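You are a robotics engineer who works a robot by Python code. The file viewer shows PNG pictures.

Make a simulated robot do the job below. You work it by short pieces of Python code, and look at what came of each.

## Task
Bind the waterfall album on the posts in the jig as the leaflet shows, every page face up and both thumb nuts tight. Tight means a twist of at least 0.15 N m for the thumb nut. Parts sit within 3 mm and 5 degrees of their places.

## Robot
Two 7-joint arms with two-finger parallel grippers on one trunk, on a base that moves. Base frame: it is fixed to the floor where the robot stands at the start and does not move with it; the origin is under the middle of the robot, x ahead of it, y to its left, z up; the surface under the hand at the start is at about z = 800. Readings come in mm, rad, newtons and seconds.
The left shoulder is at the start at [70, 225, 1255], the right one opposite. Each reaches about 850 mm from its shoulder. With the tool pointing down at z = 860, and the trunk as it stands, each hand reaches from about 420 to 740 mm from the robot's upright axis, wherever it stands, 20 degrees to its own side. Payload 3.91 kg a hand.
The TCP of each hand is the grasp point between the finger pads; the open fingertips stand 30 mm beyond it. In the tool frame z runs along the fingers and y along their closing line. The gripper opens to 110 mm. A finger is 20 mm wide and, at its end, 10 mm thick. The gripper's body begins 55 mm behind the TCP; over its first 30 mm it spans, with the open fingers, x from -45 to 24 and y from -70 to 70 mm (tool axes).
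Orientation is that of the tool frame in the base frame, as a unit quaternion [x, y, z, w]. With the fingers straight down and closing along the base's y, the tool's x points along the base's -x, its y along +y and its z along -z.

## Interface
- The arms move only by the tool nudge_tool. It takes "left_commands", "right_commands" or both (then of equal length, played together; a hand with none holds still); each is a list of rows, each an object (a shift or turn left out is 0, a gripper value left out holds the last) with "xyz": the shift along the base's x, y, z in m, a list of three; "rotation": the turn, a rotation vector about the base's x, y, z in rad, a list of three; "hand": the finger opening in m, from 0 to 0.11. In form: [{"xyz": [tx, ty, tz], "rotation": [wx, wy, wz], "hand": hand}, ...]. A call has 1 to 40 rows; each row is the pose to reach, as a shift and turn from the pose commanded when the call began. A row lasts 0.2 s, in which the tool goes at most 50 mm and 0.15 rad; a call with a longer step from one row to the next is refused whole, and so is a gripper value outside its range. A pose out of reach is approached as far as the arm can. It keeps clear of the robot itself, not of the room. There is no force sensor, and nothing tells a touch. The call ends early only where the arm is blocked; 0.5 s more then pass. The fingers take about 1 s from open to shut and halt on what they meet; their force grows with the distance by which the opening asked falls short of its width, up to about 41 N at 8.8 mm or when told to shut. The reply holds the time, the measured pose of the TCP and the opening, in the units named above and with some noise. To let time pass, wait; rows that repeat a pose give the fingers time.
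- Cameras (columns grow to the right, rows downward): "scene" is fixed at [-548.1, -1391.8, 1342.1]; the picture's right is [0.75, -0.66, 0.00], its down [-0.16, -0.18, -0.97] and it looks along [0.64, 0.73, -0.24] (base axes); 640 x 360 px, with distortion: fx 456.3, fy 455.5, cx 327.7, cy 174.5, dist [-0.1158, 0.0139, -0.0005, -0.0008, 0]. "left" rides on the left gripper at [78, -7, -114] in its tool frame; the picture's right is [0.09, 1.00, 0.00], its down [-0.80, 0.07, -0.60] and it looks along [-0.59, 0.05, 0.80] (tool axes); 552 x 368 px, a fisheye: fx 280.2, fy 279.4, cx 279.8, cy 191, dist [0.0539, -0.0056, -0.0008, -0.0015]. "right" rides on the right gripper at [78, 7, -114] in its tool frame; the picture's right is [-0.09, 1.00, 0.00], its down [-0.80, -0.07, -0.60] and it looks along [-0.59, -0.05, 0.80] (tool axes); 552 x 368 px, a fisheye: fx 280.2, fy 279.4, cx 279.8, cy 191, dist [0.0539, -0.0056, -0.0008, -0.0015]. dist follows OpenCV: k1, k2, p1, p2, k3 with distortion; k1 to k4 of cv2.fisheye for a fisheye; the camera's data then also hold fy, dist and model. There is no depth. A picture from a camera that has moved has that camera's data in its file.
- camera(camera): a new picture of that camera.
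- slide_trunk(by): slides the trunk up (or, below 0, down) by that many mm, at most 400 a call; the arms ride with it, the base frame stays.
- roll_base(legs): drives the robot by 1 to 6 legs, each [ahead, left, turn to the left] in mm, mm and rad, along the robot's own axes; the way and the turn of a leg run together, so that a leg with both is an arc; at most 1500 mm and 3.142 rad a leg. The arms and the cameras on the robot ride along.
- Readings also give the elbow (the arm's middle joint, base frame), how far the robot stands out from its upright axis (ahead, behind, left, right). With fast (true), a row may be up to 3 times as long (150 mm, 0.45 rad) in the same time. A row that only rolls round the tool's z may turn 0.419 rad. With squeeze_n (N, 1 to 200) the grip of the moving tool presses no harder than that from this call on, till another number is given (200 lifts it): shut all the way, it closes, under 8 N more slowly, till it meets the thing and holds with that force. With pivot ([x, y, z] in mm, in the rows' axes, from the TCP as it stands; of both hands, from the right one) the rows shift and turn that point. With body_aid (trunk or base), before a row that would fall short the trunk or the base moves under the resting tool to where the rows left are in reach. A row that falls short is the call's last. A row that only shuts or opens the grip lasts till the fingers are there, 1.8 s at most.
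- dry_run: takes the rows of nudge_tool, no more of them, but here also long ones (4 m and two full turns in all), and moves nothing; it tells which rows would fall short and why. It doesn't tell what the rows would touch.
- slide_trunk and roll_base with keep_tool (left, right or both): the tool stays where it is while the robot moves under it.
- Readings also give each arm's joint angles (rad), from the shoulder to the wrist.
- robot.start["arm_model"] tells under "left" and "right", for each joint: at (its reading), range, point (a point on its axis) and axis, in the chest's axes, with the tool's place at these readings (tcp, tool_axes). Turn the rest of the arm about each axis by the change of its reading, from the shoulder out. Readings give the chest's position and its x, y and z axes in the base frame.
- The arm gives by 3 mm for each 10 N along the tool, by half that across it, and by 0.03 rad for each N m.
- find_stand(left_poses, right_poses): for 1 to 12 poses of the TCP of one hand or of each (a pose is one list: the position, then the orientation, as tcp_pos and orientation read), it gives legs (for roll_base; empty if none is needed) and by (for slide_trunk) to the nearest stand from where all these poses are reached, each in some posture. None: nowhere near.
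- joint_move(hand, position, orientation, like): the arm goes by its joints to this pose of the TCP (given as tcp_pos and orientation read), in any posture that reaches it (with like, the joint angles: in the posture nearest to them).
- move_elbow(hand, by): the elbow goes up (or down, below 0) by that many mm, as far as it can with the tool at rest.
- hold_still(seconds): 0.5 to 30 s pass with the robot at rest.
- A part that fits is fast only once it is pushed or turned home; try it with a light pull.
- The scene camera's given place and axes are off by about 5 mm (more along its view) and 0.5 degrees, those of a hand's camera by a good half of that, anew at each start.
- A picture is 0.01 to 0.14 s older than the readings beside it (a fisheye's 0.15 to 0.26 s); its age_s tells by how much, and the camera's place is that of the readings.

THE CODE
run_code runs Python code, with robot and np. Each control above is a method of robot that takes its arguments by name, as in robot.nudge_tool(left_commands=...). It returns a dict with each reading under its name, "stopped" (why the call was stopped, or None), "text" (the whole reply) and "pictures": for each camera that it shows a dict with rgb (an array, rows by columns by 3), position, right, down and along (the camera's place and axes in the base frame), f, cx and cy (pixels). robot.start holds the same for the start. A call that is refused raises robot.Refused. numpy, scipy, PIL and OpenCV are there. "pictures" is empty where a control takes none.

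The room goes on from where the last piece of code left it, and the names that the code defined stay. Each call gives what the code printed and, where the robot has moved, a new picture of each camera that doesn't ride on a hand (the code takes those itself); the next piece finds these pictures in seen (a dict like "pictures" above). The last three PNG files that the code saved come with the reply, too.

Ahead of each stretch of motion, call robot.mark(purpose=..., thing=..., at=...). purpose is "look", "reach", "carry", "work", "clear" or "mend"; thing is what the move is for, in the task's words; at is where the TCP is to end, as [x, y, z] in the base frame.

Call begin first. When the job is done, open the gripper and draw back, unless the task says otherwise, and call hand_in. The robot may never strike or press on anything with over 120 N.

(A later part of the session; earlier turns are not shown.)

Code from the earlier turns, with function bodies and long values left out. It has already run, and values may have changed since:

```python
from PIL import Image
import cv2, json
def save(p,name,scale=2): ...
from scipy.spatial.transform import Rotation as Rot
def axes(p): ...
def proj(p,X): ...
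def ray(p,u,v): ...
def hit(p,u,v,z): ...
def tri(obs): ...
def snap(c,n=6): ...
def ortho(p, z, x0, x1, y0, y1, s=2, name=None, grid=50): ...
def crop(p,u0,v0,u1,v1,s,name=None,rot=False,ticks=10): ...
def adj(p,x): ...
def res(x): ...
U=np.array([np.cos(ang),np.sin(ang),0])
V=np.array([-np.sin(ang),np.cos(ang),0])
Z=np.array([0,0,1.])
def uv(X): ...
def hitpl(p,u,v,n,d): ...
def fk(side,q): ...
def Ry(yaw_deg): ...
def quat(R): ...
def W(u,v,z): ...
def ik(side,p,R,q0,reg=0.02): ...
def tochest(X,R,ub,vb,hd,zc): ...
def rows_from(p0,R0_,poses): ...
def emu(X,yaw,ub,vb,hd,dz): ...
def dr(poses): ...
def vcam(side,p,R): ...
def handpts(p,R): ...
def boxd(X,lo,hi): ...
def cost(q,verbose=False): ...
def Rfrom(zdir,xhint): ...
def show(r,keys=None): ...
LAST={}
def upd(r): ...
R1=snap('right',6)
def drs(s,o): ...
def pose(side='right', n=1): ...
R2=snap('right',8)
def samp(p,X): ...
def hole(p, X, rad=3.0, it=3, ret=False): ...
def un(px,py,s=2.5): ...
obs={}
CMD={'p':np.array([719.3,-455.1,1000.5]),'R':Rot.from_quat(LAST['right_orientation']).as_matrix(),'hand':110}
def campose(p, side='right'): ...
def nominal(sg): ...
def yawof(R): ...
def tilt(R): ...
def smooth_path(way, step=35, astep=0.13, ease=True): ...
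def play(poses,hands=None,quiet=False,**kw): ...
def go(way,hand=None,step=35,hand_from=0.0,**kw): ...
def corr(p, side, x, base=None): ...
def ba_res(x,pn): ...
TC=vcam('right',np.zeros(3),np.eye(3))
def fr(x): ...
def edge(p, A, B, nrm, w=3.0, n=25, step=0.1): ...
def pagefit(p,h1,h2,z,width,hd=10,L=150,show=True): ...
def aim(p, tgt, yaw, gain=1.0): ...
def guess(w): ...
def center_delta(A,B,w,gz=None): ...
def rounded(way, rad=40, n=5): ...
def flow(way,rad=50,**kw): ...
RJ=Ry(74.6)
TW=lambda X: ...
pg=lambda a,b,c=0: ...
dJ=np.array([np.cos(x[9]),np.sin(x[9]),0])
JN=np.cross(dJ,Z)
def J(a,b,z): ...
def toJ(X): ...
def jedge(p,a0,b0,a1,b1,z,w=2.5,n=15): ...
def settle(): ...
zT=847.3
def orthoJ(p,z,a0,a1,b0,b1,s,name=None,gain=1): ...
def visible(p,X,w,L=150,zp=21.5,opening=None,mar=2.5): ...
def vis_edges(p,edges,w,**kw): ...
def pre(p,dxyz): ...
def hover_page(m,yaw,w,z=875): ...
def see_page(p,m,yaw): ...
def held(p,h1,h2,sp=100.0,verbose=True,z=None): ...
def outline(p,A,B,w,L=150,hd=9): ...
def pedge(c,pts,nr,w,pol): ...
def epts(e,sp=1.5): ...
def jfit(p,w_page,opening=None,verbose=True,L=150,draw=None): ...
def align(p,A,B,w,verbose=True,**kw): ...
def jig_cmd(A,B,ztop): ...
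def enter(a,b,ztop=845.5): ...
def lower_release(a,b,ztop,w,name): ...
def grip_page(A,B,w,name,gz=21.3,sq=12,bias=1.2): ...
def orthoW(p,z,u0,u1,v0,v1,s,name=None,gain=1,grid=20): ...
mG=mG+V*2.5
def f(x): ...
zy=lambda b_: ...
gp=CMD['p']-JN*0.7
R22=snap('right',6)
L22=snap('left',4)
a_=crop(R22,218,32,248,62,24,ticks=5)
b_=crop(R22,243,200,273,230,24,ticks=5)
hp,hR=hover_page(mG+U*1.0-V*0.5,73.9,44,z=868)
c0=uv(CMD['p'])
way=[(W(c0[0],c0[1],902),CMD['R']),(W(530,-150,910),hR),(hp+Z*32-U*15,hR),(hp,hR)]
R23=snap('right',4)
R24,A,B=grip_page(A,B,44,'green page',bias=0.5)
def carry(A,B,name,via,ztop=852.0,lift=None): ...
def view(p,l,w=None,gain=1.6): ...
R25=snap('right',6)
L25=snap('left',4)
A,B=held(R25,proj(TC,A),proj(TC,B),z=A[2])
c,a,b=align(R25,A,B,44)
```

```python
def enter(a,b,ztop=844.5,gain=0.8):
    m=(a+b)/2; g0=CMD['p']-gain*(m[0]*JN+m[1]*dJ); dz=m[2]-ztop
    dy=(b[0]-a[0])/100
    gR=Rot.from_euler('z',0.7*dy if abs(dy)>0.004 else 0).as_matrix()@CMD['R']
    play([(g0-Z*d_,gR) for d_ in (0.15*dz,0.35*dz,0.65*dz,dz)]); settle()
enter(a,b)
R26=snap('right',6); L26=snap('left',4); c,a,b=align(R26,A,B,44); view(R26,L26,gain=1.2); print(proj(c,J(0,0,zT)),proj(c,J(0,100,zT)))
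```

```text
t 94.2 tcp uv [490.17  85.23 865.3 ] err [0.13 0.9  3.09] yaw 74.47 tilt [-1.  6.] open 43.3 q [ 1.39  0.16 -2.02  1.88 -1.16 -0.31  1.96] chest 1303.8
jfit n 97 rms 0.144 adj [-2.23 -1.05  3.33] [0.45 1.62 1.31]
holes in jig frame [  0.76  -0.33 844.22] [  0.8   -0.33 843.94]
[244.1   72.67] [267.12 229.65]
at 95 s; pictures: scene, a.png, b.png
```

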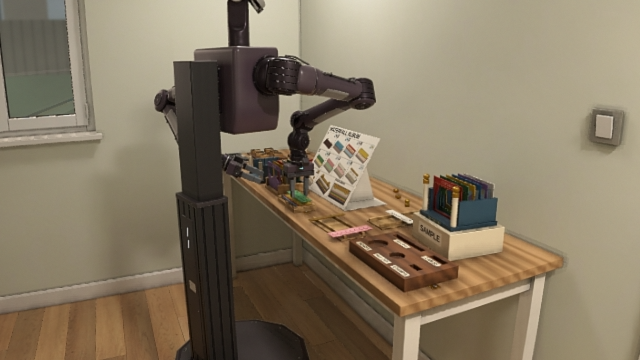

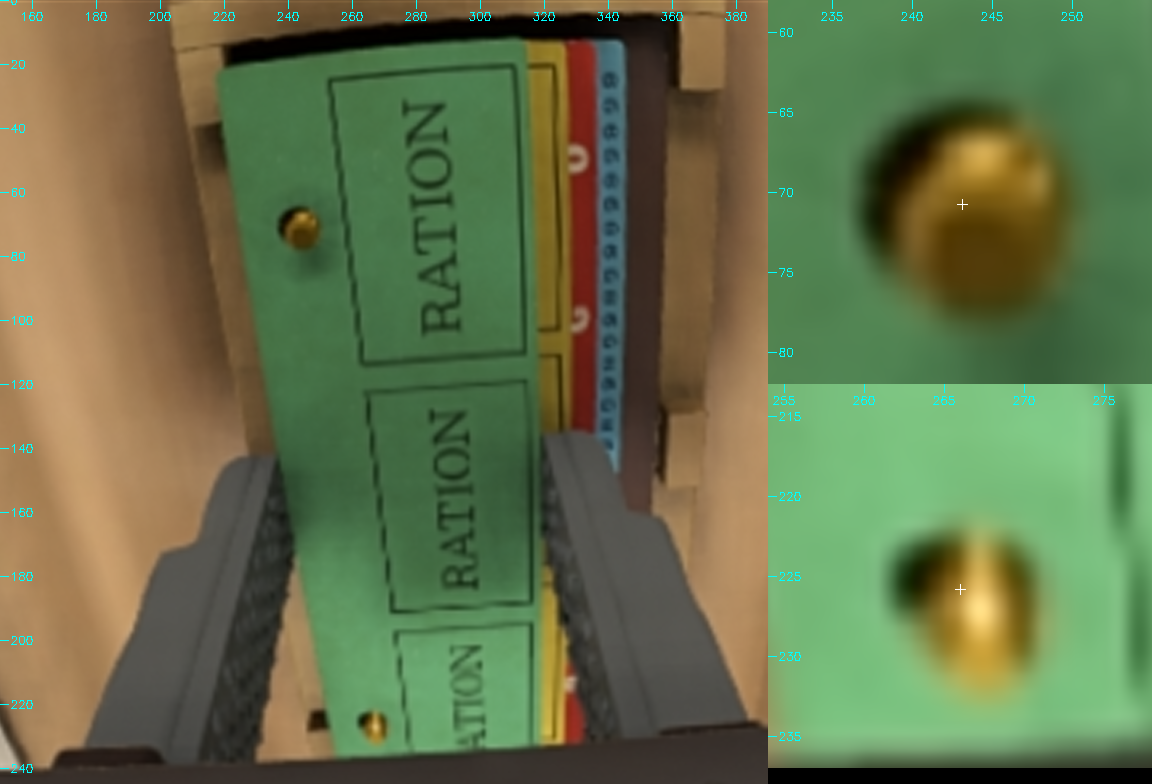

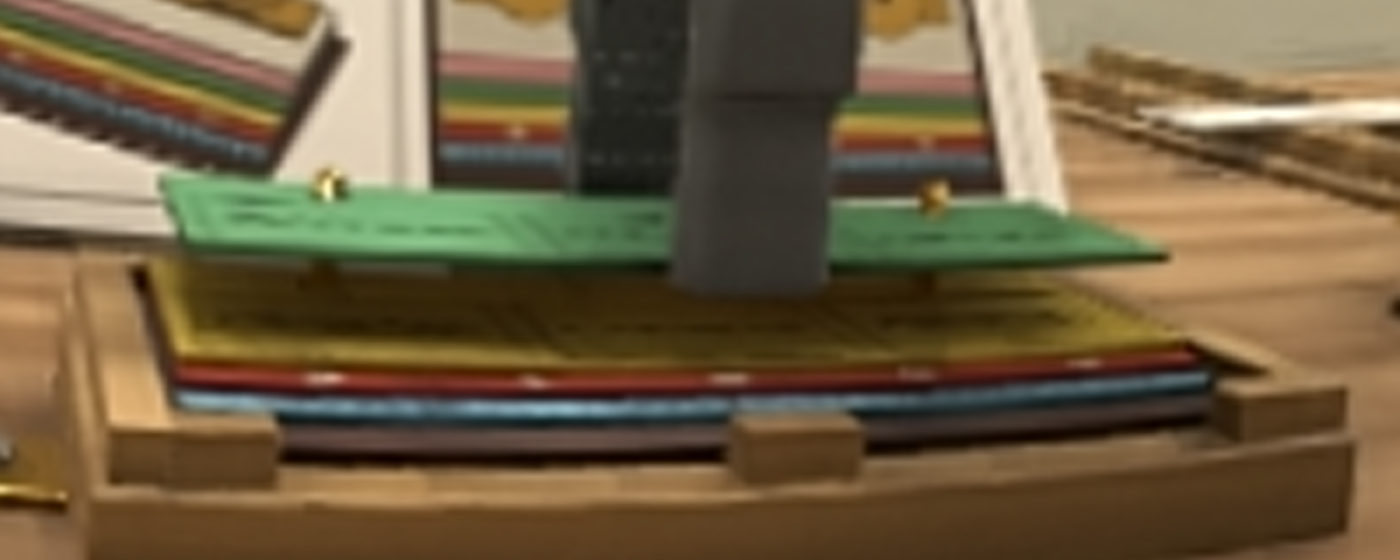

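```python
def lower(a,b,ztop,gain=0.75):
    m=(a+b)/2; g0=CMD['p']-gain*(m[0]*JN+m[1]*dJ); dz=m[2]-ztop
    play([(g0-Z*dz*f_,CMD['R']) for f_ in (0.1,0.3,0.55,0.8,1.0)]); settle()
lower(a,b,836.8)
R27=snap('right',6); L27=snap('left',4); c,a,b=align(R27,A,B,44); view(R27,L27,gain=1.2)
```

```text
t 96.0 tcp uv [487.82  85.1  857.5 ] err [-1.64  0.52  2.57] yaw 74.47 tilt [-1.  6.] open 43.3 q [ 1.38  0.16 -2.03  1.86 -1.15 -0.33  1.95] chest 1303.8
jfit n 101 rms 0.146 adj [-2.36 -0.88  2.31] [-1.8  -0.34  1.22]
holes in jig frame [ -0.59  -0.56 837.24] [ -0.48  -0.56 837.05]
at 97 s; pictures: scene, a.png, b.png
```

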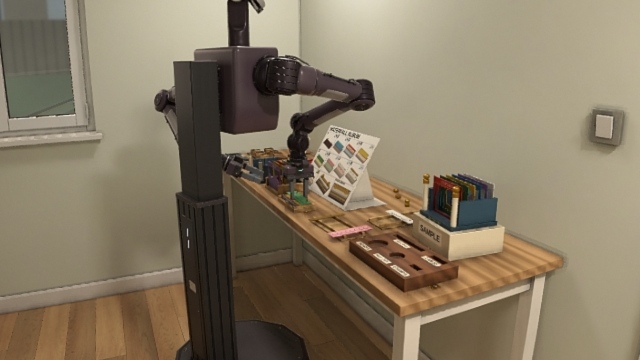

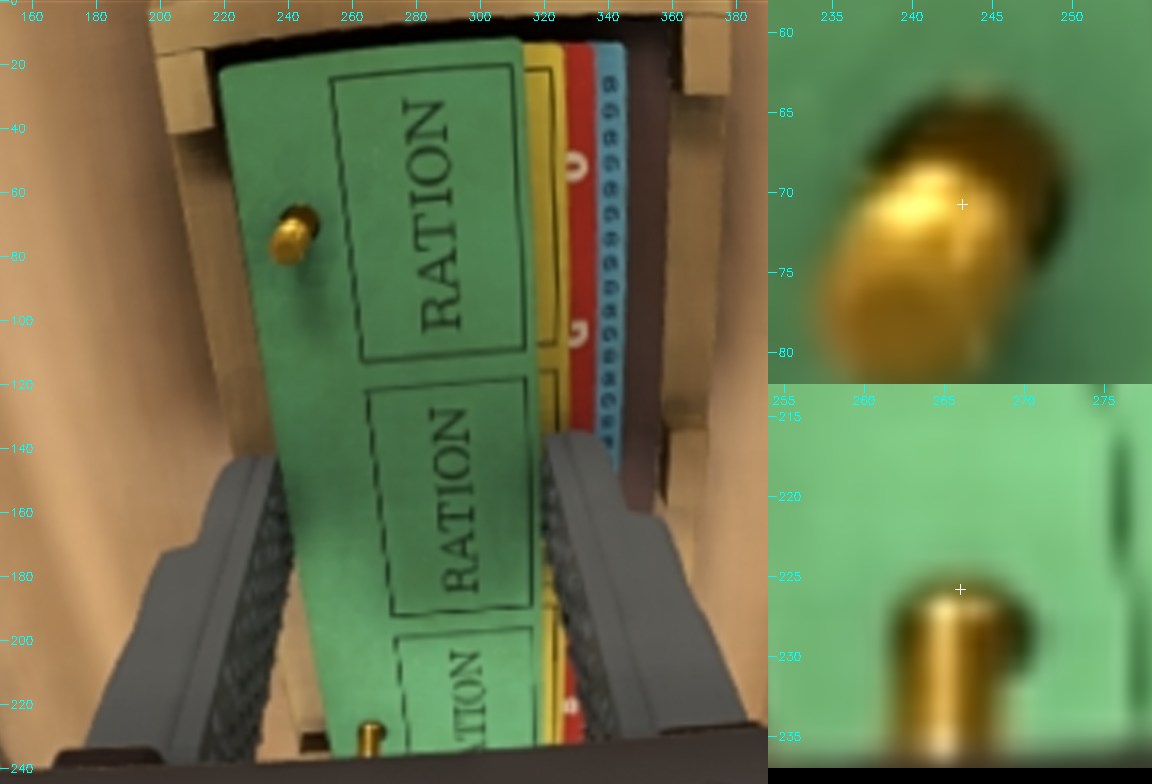

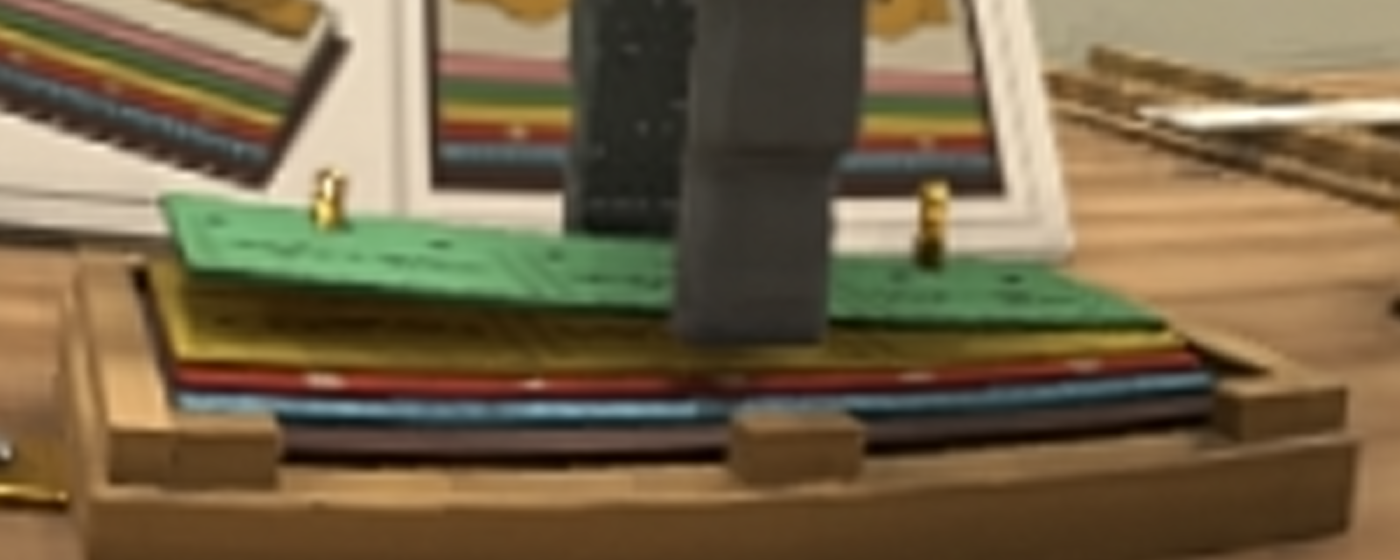

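```python
gp=CMD['p']+0.35*JN+0.3*dJ
robot.mark(purpose='clear',thing='green page',at=gp.tolist())
play([(gp,CMD['R'])]*2,hands=[None,53]); settle()
R28=snap('right',4); L28=snap('left',4); view(R28,L28,gain=1.2)
```

```text
t 97.2 tcp uv [488.05  85.37 858.  ] err [-1.75  0.5   3.07] yaw 74.47 tilt [-0.  3.] open 53.2 q [ 1.38  0.15 -2.03  1.86 -1.15 -0.32  1.95] chest 1303.8
at 98 s; pictures: scene, a.png, b.png
```

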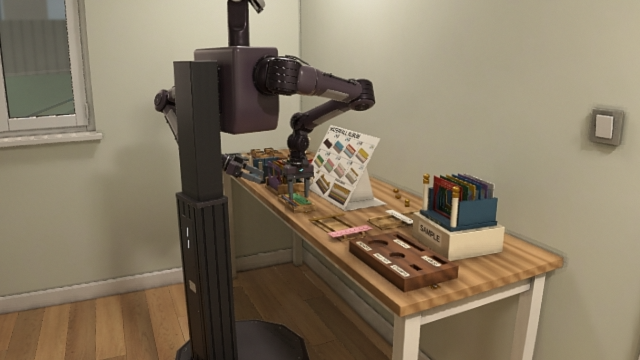

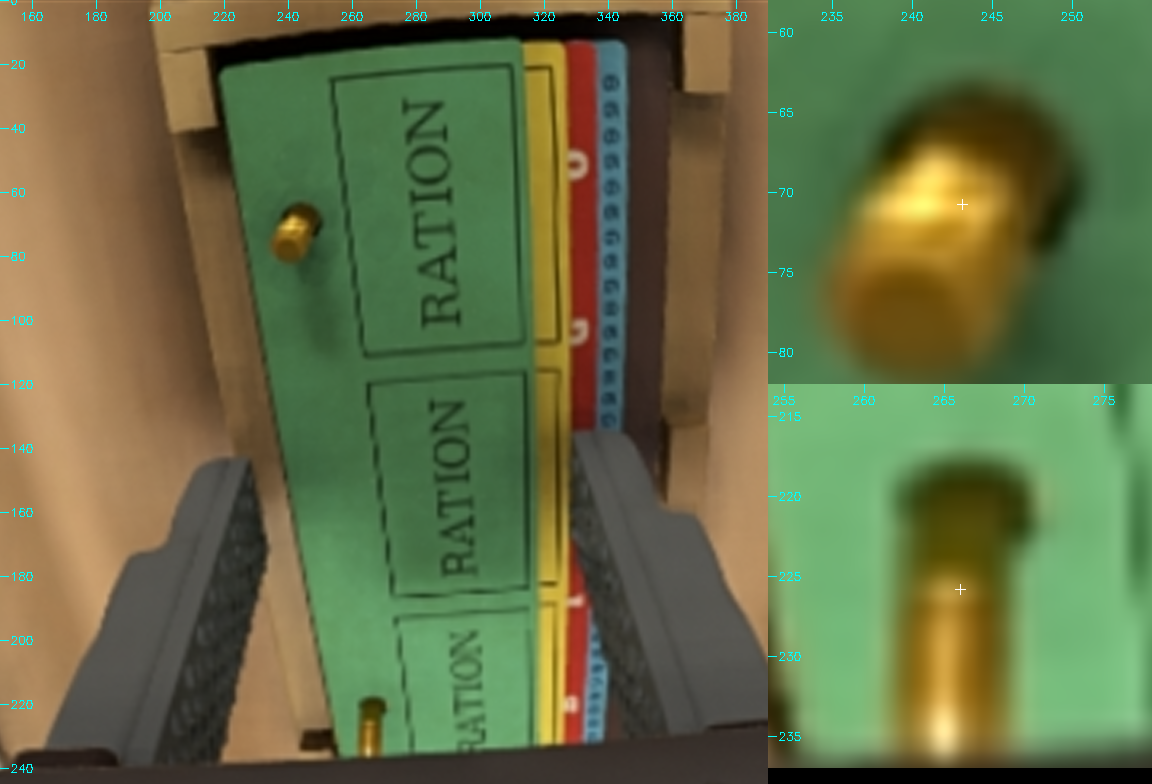

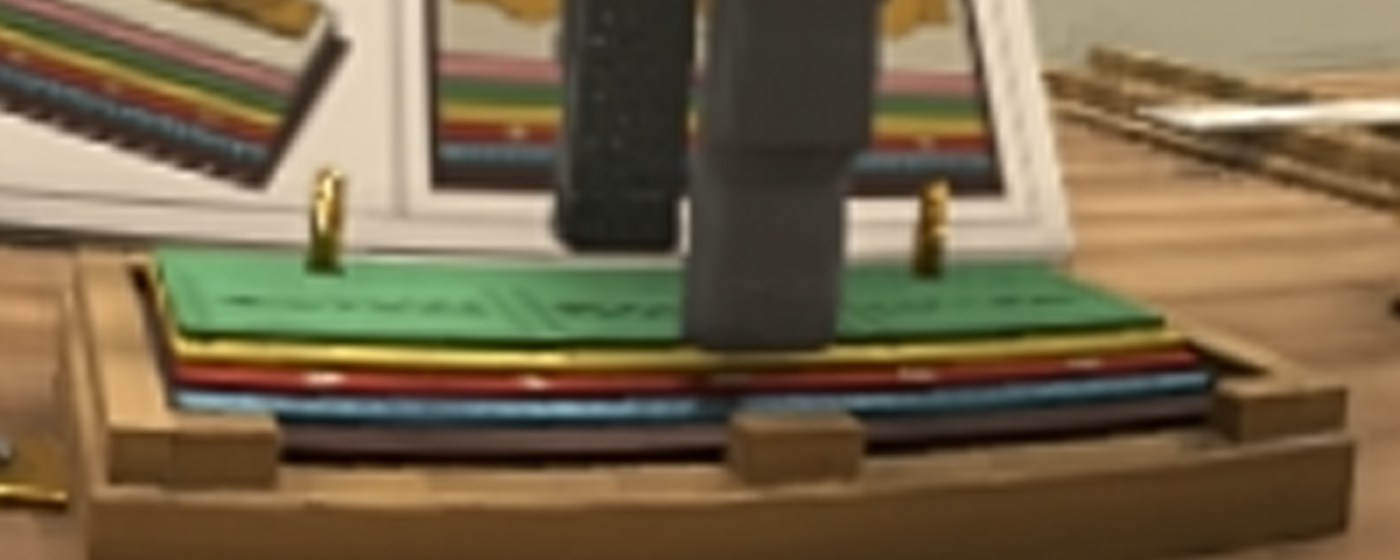

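```python
mP,d,n,sp,o=pagefit(R1,hit(R1,*obs[('R1','pinkH1')],823),hit(R1,*obs[('R1','pinkH2')],823),823,38,hd=9,show=False); mP=mP+U*0.9+V*1.2
hp,hR=hover_page(mP,167.7,38,z=868)
robot.mark(purpose='reach',thing='pink page',at=[hp[0],hp[1],843])
c0=uv(CMD['p'])
r=flow([(W(c0[0],c0[1],902),CMD['R']),(hp+Z*38,hR),(hp,hR)],rad=32,hand=54,hand_from=0.5,step=42); settle()
R29=snap('right',4); A,B=see_page(R29,mP,167.7); _=outline(R29,A,B,38)
R30,A,B=grip_page(A,B,38,'pink page',bias=1.0)
crop(R30,120,0,440,260,3,'a.png',ticks=20)
```

```text
t 102.6 tcp uv [ 511.35 -291.06  870.5 ] err [ 0.94 -1.47  2.5 ] yaw 167.6 tilt [-3.  4.] open 53.2 q [ 1.39  1.74 -2.17  2.25 -0.9  -0.42 -1.01] chest 1303.5
holes in tool [ 51.37 -10.91  46.85] [-48.63 -10.73  46.85] px [251.93  59.53] [270.76 199.84] dia 5.95 5.8 skew deg -0.1
{'spine': -0.1, 'spine_far': 0.0, 'fore': -0.1, 'fore_far': -2.3, 'end': 0.0}
holes in tool [51.12 -7.94 19.4 ] [-48.88  -8.56  19.4 ] px [253.    69.44] [273.05 225.78] dia 5.97 5.86 skew deg 0.35
left to go [ 0.43 -1.85  1.9 ]
t 106.7 tcp uv [ 512.03 -290.14  845.8 ] err [0.66 0.57 2.45] yaw 168.18 tilt [-5.  3.] open 37.4 q [ 1.35  1.66 -2.21  2.18 -0.8  -0.43 -1.02] chest 1303.5
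holes in tool [50.56 -9.85 23.37] [-49.44 -10.27  23.37] px [249.95  69.29] [270.69 222.46] dia 6.01 5.9 skew deg 0.24
at 107 s; pictures: scene, a.png
```

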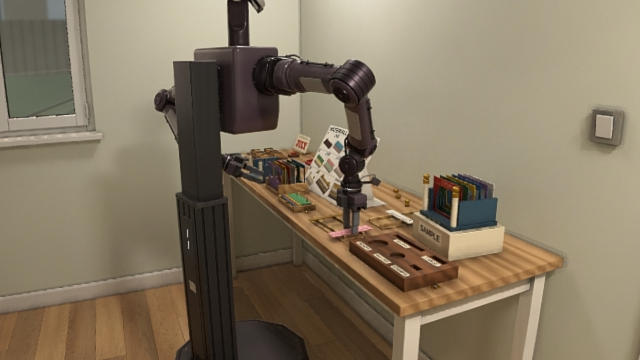

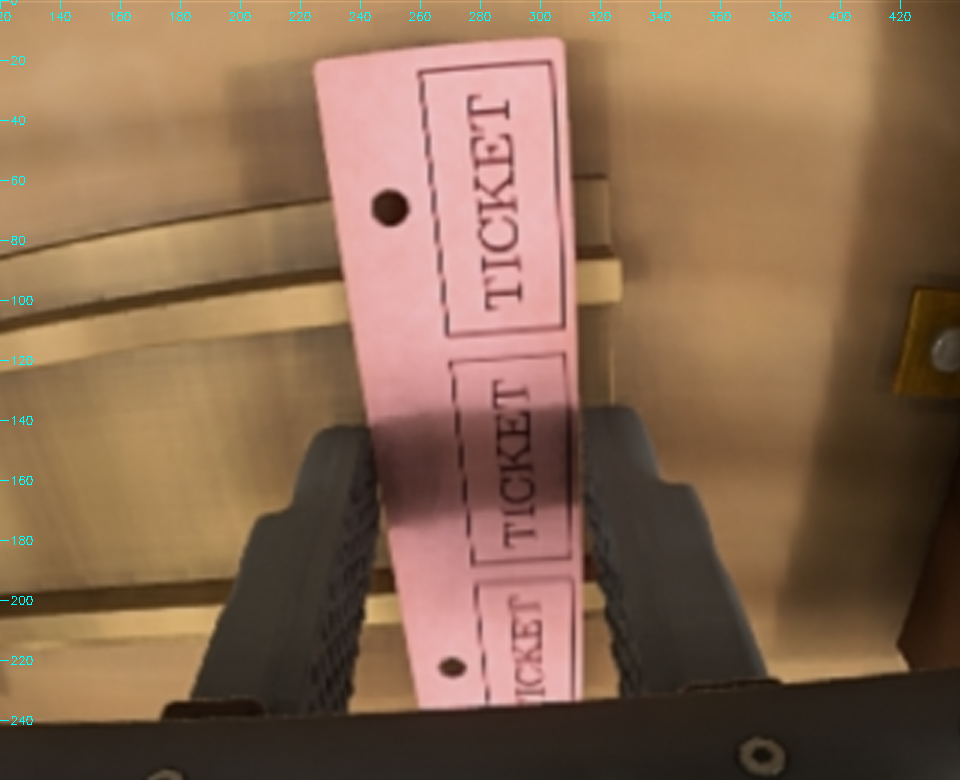

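```python
robot.mark(purpose='mend',thing='grip on the pink page',at=(CMD['p']-Z*2).tolist())
play([(CMD['p'],CMD['R'])],hands=[44],quiet=True)
play([(CMD['p']-Z*2.2,CMD['R'])]*3,hands=[None,None,0],squeeze_n=12)
R30=snap('right',4); A,B=held(R30,*guess(38))
if abs(LAST['right_opening']-38)<2 and A[2]<22.7:
    carry(A,B,'pink page',[])
    R31=snap('right',6); L31=snap('left',4); A,B=held(R31,proj(TC,A),proj(TC,B),z=A[2]); c,a,b=align(R31,A,B,38); view(R31,L31)
```

```text
t 108.9 tcp uv [ 511.43 -290.21  844.1 ] err [0.05 0.5  2.95] yaw 168.07 tilt [-8.  1.] open 37.5 q [ 1.34  1.66 -2.21  2.18 -0.79 -0.43 -1.03] chest 1303.5
holes in tool [50.7  -9.69 20.09] [-49.3   -9.97  20.09] px [249.57  70.4 ] [271.   225.66] dia 5.99 5.8 skew deg 0.16
t 113.8 tcp uv [490.47  84.89 873.2 ] err [-2.34 -0.21  1.97] yaw 74.79 tilt [-0.  3.] open 37.5 q [ 1.39  0.18 -1.98  1.9  -1.2  -0.31  1.96] chest 1300.2
holes in tool [50.69 -9.86 20.28] [-49.31 -10.31  20.28] px [249.26  70.37] [270.5 225.5] dia 5.99 5.54 skew deg 0.26
jfit n 100 rms 0.159 adj [-2.3  -1.03  3.96] [0.36 0.38 1.1 ]
holes in jig frame [ -1.    -1.6  852.26] [ -1.56  -1.6  852.06]
at 114 s; pictures: scene, a.png, b.png
```

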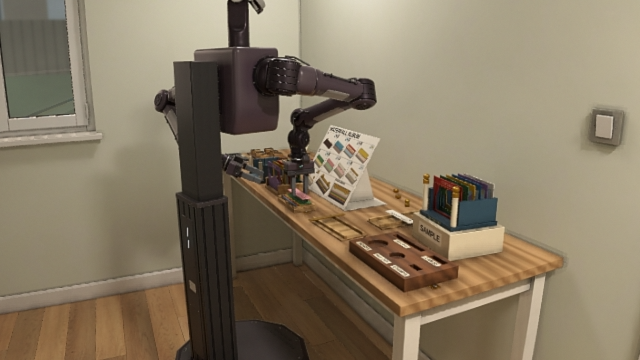

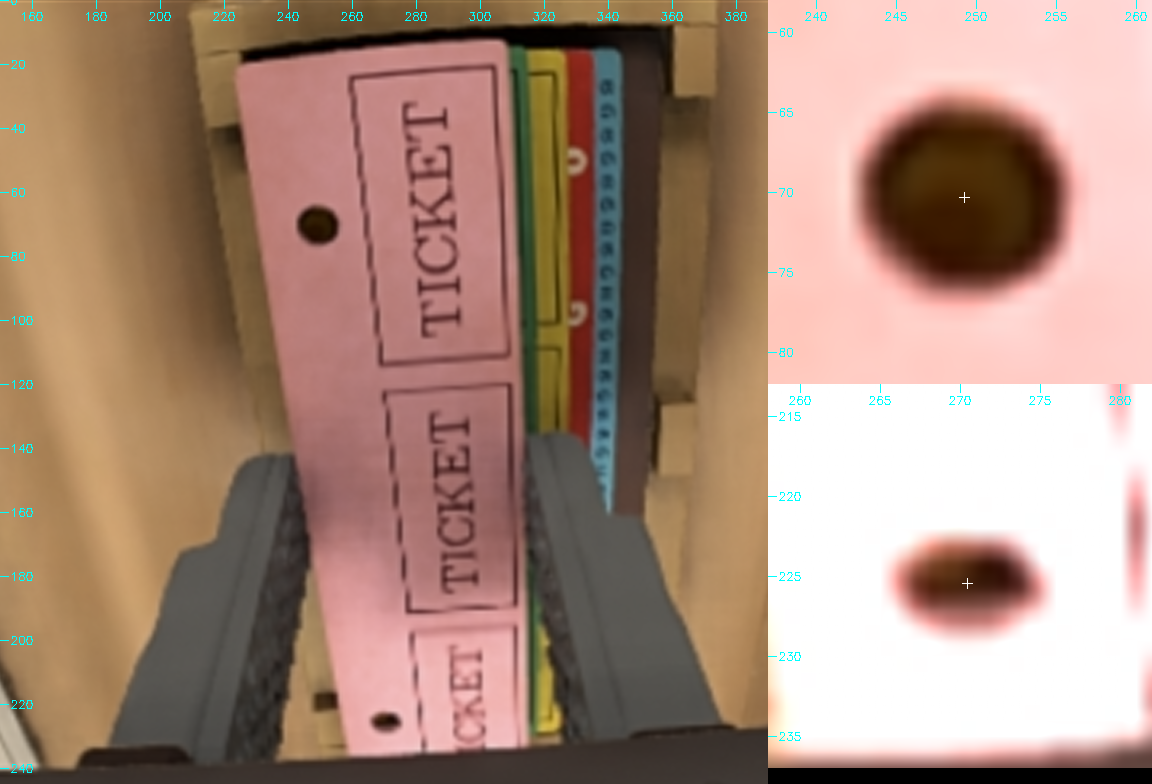

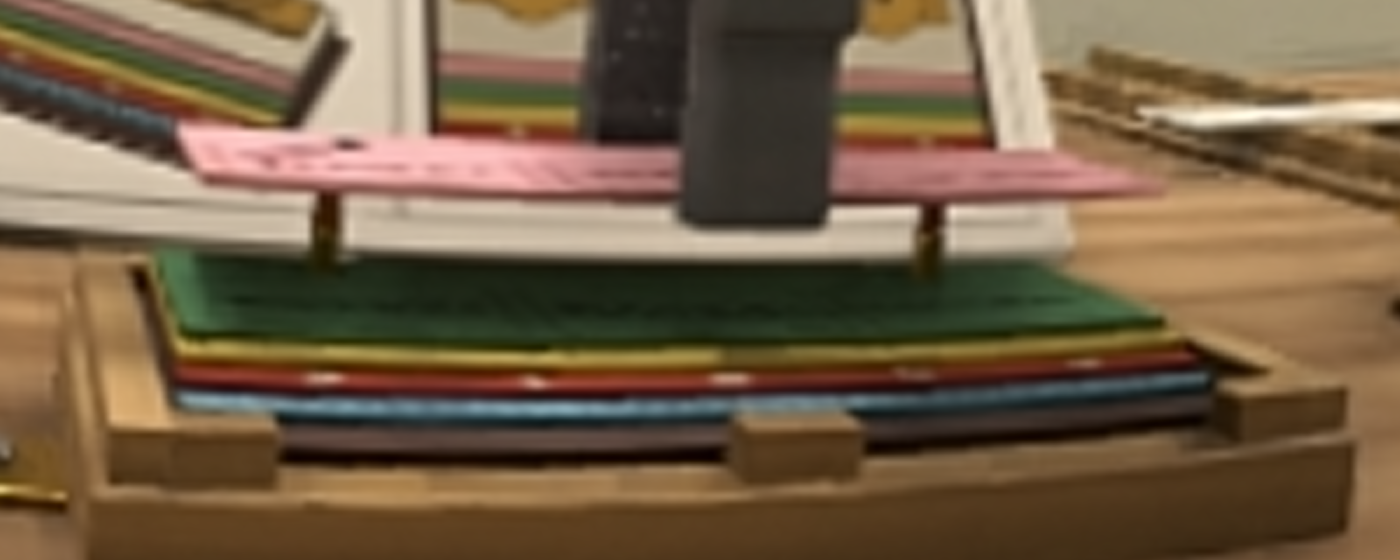

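```python
enter(a,b,844.8,gain=0.72)
R32=snap('right',6); L32=snap('left',4); c,a,b=align(R32,A,B,38); view(R32,L32,gain=1.1)
```

```text
t 115.4 tcp uv [492.91  86.19 867.5 ] err [-0.82 -0.06  3.63] yaw 74.47 tilt [-2.  1.] open 37.5 q [ 1.38  0.17 -1.99  1.87 -1.19 -0.31  1.95] chest 1300.2
jfit n 86 rms 0.154 adj [-2.3  -0.97  3.07] [-0.68  0.64  1.11]
holes in jig frame [  0.99   0.39 846.08] [  1.2    0.39 845.66]
at 116 s; pictures: scene, a.png, b.png
```

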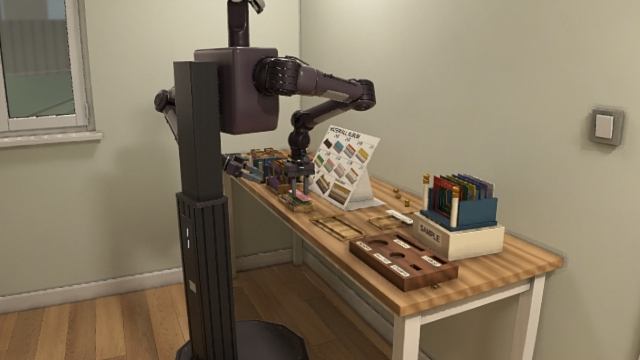

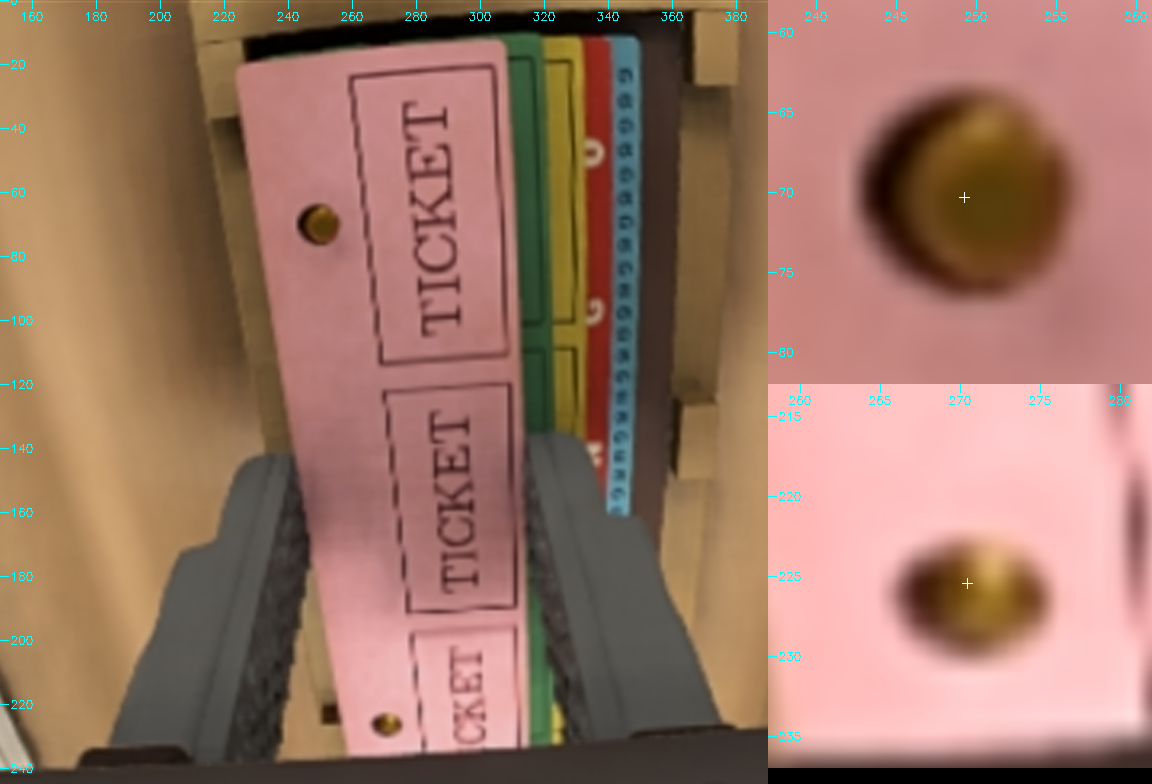

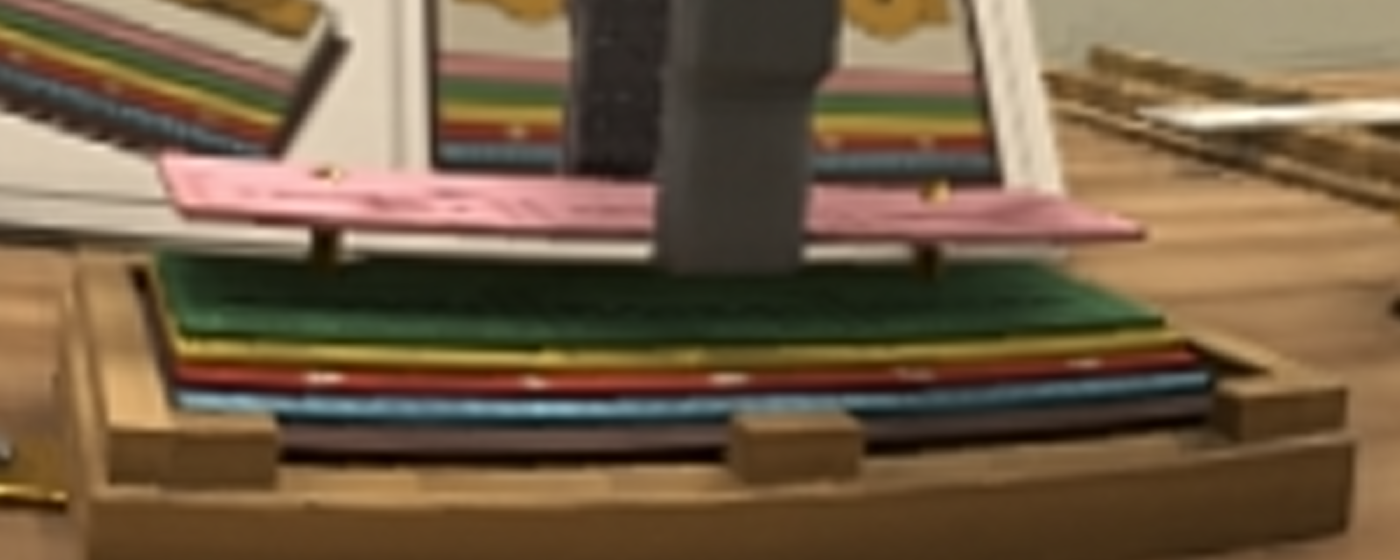

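```python
lower(a,b,838.8,gain=0.6)
R33=snap('right',6); L33=snap('left',4); c,a,b=align(R33,A,B,38); view(R33,L33,gain=1.0)
```

```text
t 117.2 tcp uv [493.17  85.64 858.8 ] err [ 0.09 -0.38  2.  ] yaw 74.47 tilt [-2.  1.] open 37.5 q [ 1.36  0.17 -2.    1.85 -1.17 -0.33  1.94] chest 1300.2
jfit n 84 rms 0.155 adj [-2.34 -1.04  3.82] [ 0.14 -0.22  0.28]
holes in jig frame [  0.6    0.51 838.32] [  0.95   0.51 837.94]
at 118 s; pictures: scene, a.png, b.png
```

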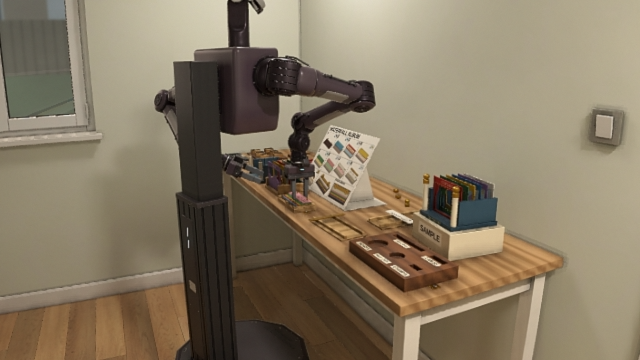

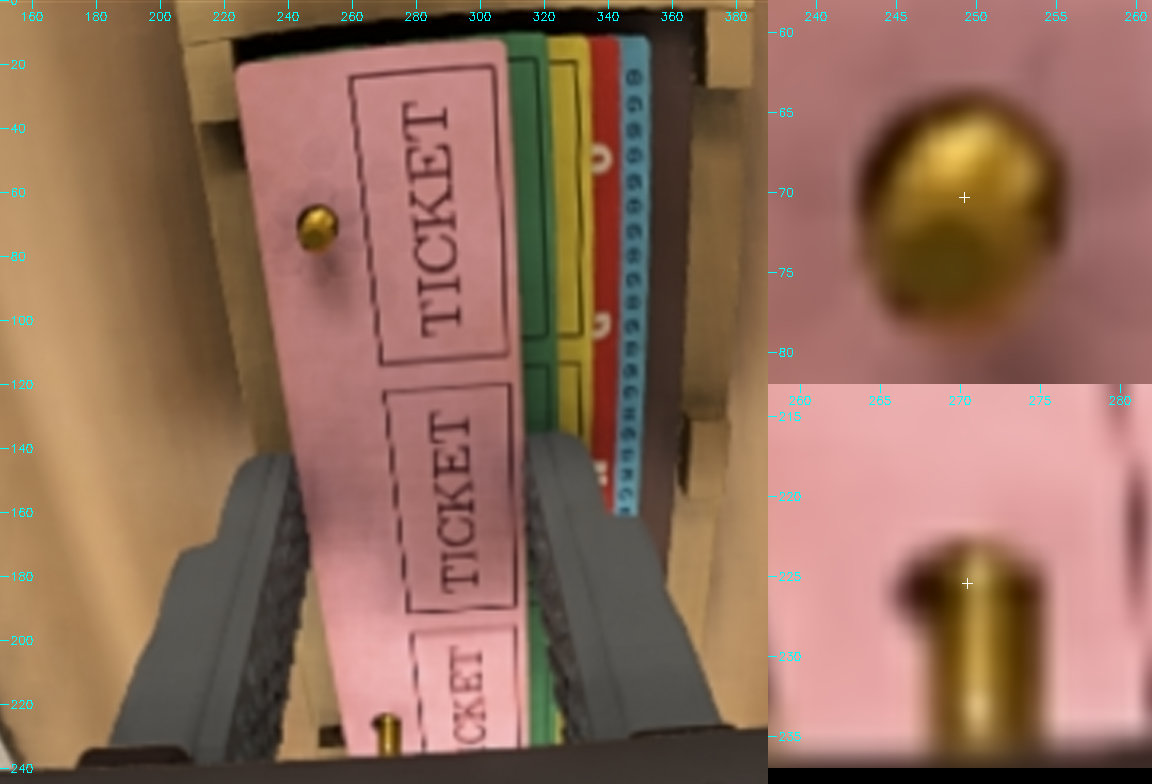

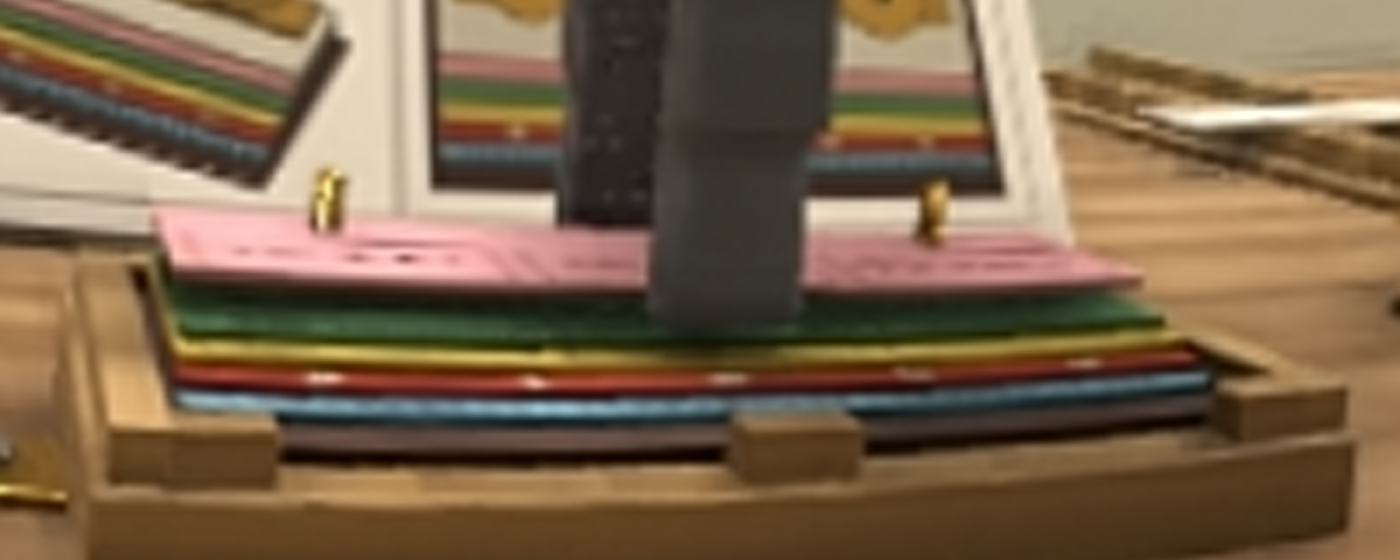

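```python
def release(a,b,w,name):
    m=(a+b)/2; gp=CMD['p']-0.5*(m[0]*JN+m[1]*dJ)
    robot.mark(purpose='clear',thing=name,at=gp.tolist())
    play([(gp,CMD['R'])]*2,hands=[None,w+9]); CMD['hand']=w+9; settle()
release(a,b,38,'pink page')
R34=snap('right',4); L34=snap('left',4); view(R34,L34,gain=1.0)
```

```text
t 118.6 tcp uv [491.22  86.66 857.6 ] err [-1.46  0.89  0.8 ] yaw 74.47 tilt [-2.  1.] open 47.6 q [ 1.36  0.16 -2.    1.85 -1.17 -0.33  1.94] chest 1300.2
at 119 s; pictures: scene, a.png, b.png
```

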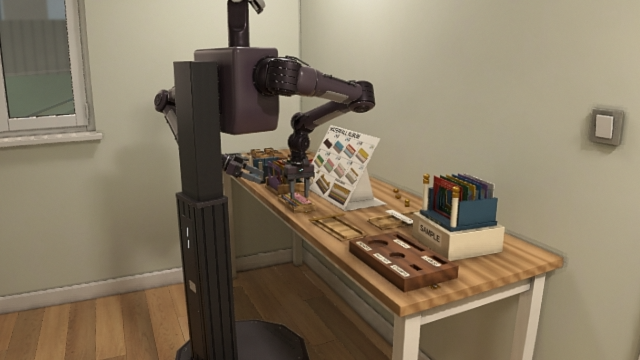

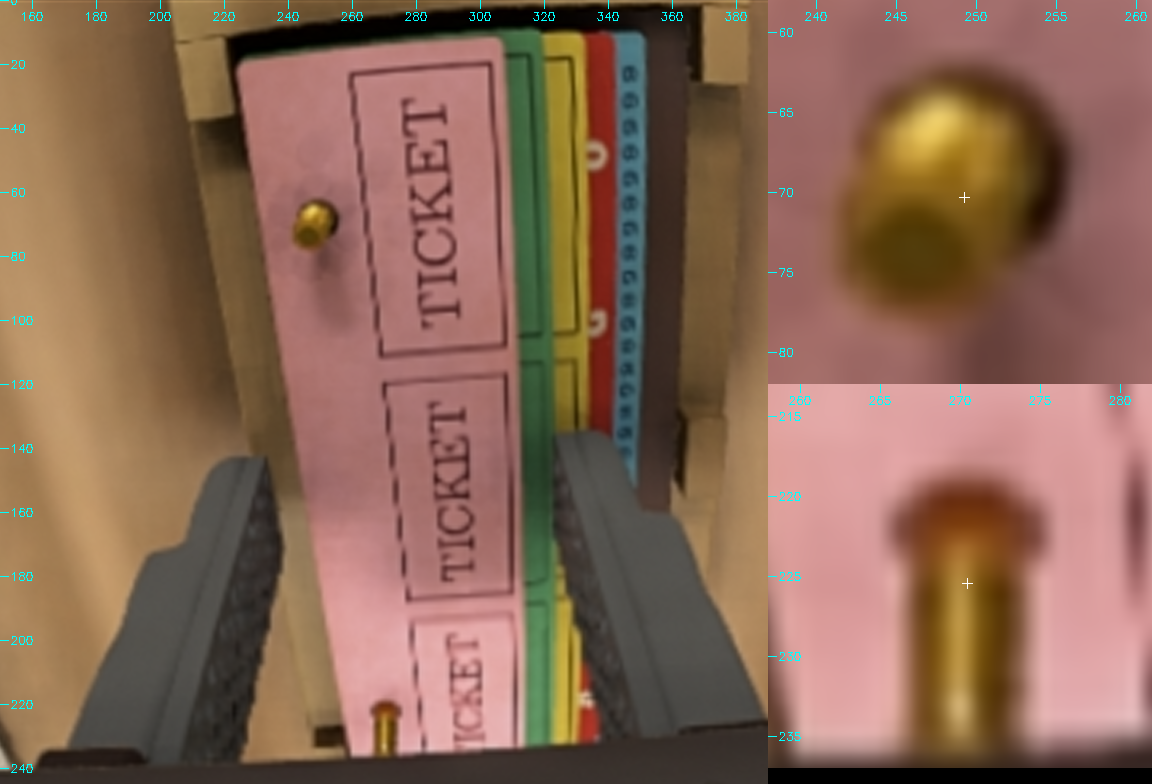

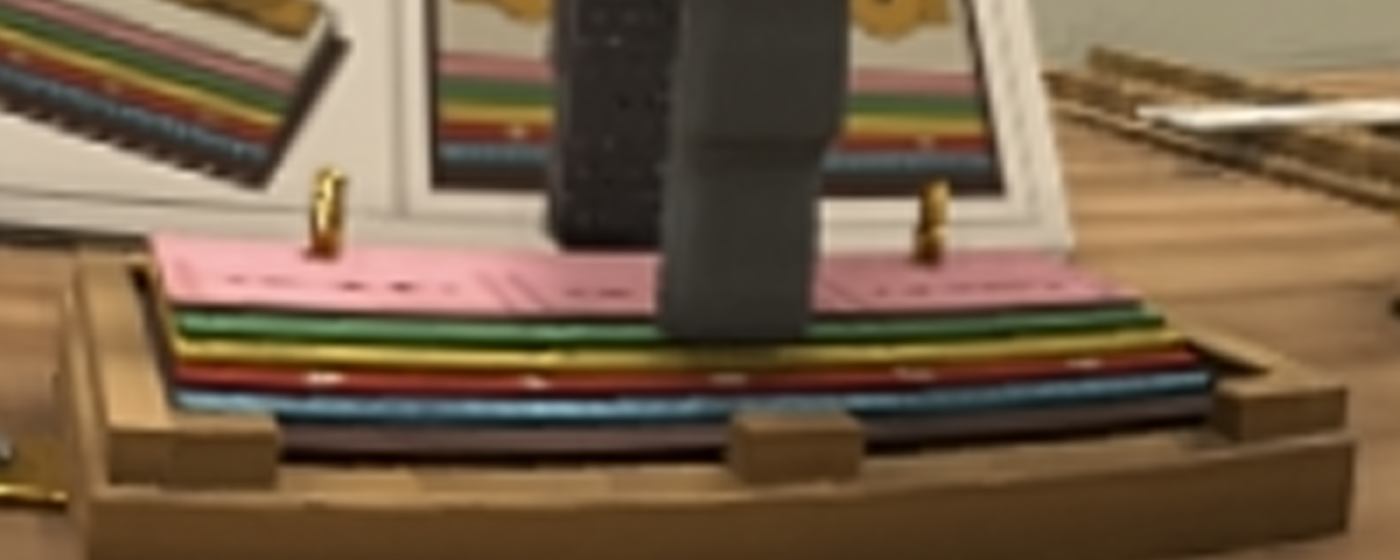

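```python
def grip_page(A,B,w,name,gz=21.0,sq=12,bias=0.3,gs=None,zmax=22.5):
    gs=gs or guess(w); hw=w if gs is None else w
    dl=center_delta(A,B,w,gz); sk=np.degrees((A[1]-B[1])/100)-0.15
    gR=Rot.from_euler('z',-sk if abs(sk)>0.3 else 0,degrees=True).as_matrix()@CMD['R']; gp=CMD['p']+dl-Z*bias
    robot.mark(purpose='reach',thing=name,at=gp.tolist())
    go([(gp+Z*12,gR),(gp,gR)],step=16,quiet=True); settle()
    p=snap('right',4); A,B=held(p,*gs); dl=center_delta(A,B,w,gz); print('left to go',uv(dl))
    if np.linalg.norm(dl)>5: print('too far off'); return p,A,B
    if A[2]>zmax or A[2]<18.3 or abs(dl@CMD['R'][:,1])>2.5:
        play([(CMD['p']+dl*0.8,CMD['R'])]*2,hands=[None,0],squeeze_n=sq)
    else: play([(CMD['p'],CMD['R'])],hands=[0],squeeze_n=sq)
    CMD['hand']=0
    p=snap('right',4); A,B=held(p,*gs); return p,A,B
mW,d,n,sp,o=pagefit(R2,hit(R2,*obs[('R2','whH1')],821.7),hit(R2,*obs[('R2','whH2')],821.7),821.7,32,hd=9,show=False); mW=mW+V*1.5+U*1
hp,hR=hover_page(mW,73.9,32,z=868)
robot.mark(purpose='reach',thing='white page',at=[hp[0],hp[1],843])
c0=uv(CMD['p'])
r=flow([(W(c0[0],c0[1],902),CMD['R']),(W(530,-150,910),hR),(hp+Z*35,hR),(hp,hR)],rad=35,step=42); settle()
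R35=snap('right',4); A,B=see_page(R35,mW,73.9); _=outline(R35,A,B,32)
R36,A,B=grip_page(A,B,32,'white page')
crop(R36,120,0,440,260,2.5,'c.png',ticks=20)
if abs(LAST['right_opening']-32)<2 and A[2]<22.7:
    carry(A,B,'white page',[(W(530,-150,910),RJ)])
    R37=snap('right',6); L37=snap('left',4); A,B=held(R37,proj(TC,A),proj(TC,B),z=A[2]); c,a,b=align(R37,A,B,32); view(R37,L37,gain=1.0)
```

```text
t 123.5 tcp uv [ 737.17 -243.27  868.4 ] err [-0.39 -0.57  0.4 ] yaw 73.9 tilt [-2.  4.] open 47.6 q [ 1.55  1.09 -2.11  1.59 -1.01 -0.02  0.78] chest 1299.4
holes in tool [51.47 -7.15 45.51] [-48.53  -7.05  45.51] px [258.42  59.05] [275.72 200.53] dia 5.96 5.55 skew deg -0.06
{'spine': -0.1, 'spine_far': -0.1, 'fore': 0.1, 'fore_far': -0.1, 'end': 0.0}
holes in tool [50.09 -6.82 21.15] [-49.91  -6.66  21.15] px [255.92  70.51] [276.1 224.9] dia 6.01 5.54 skew deg -0.09
left to go [-0.37  0.71 -0.15]
t 127.5 tcp uv [ 737.2  -244.51  844.3 ] err [-0.33 -1.14  1.11] yaw 73.9 tilt [-0.  3.] open 31.4 q [ 1.49  1.05 -2.11  1.54 -0.95 -0.02  0.77] chest 1299.5
holes in tool [50.56 -6.91 21.47] [-49.44  -7.18  21.47] px [255.66  69.45] [275.26 224.11] dia 6.05 5.65 skew deg 0.15
t 131.8 tcp uv [495.73  85.72 877.  ] err [0.14 0.75 4.39] yaw 74.73 tilt [2. 3.] open 31.4 q [ 1.4   0.18 -1.98  1.89 -1.2  -0.31  1.95] chest 1302.7
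holes in tool [50.56 -6.87 21.65] [-49.44  -7.26  21.65] px [255.78  69.36] [275.14 223.93] dia 5.88 5.5 skew deg 0.22
jfit n 102 rms 0.147 adj [-2.28 -1.05  3.52] [0.51 0.97 0.57]
holes in jig frame [  0.19  -0.03 853.93] [ -0.29  -0.03 853.74]
at 132 s; pictures: scene, c.png, a.png, b.png
```

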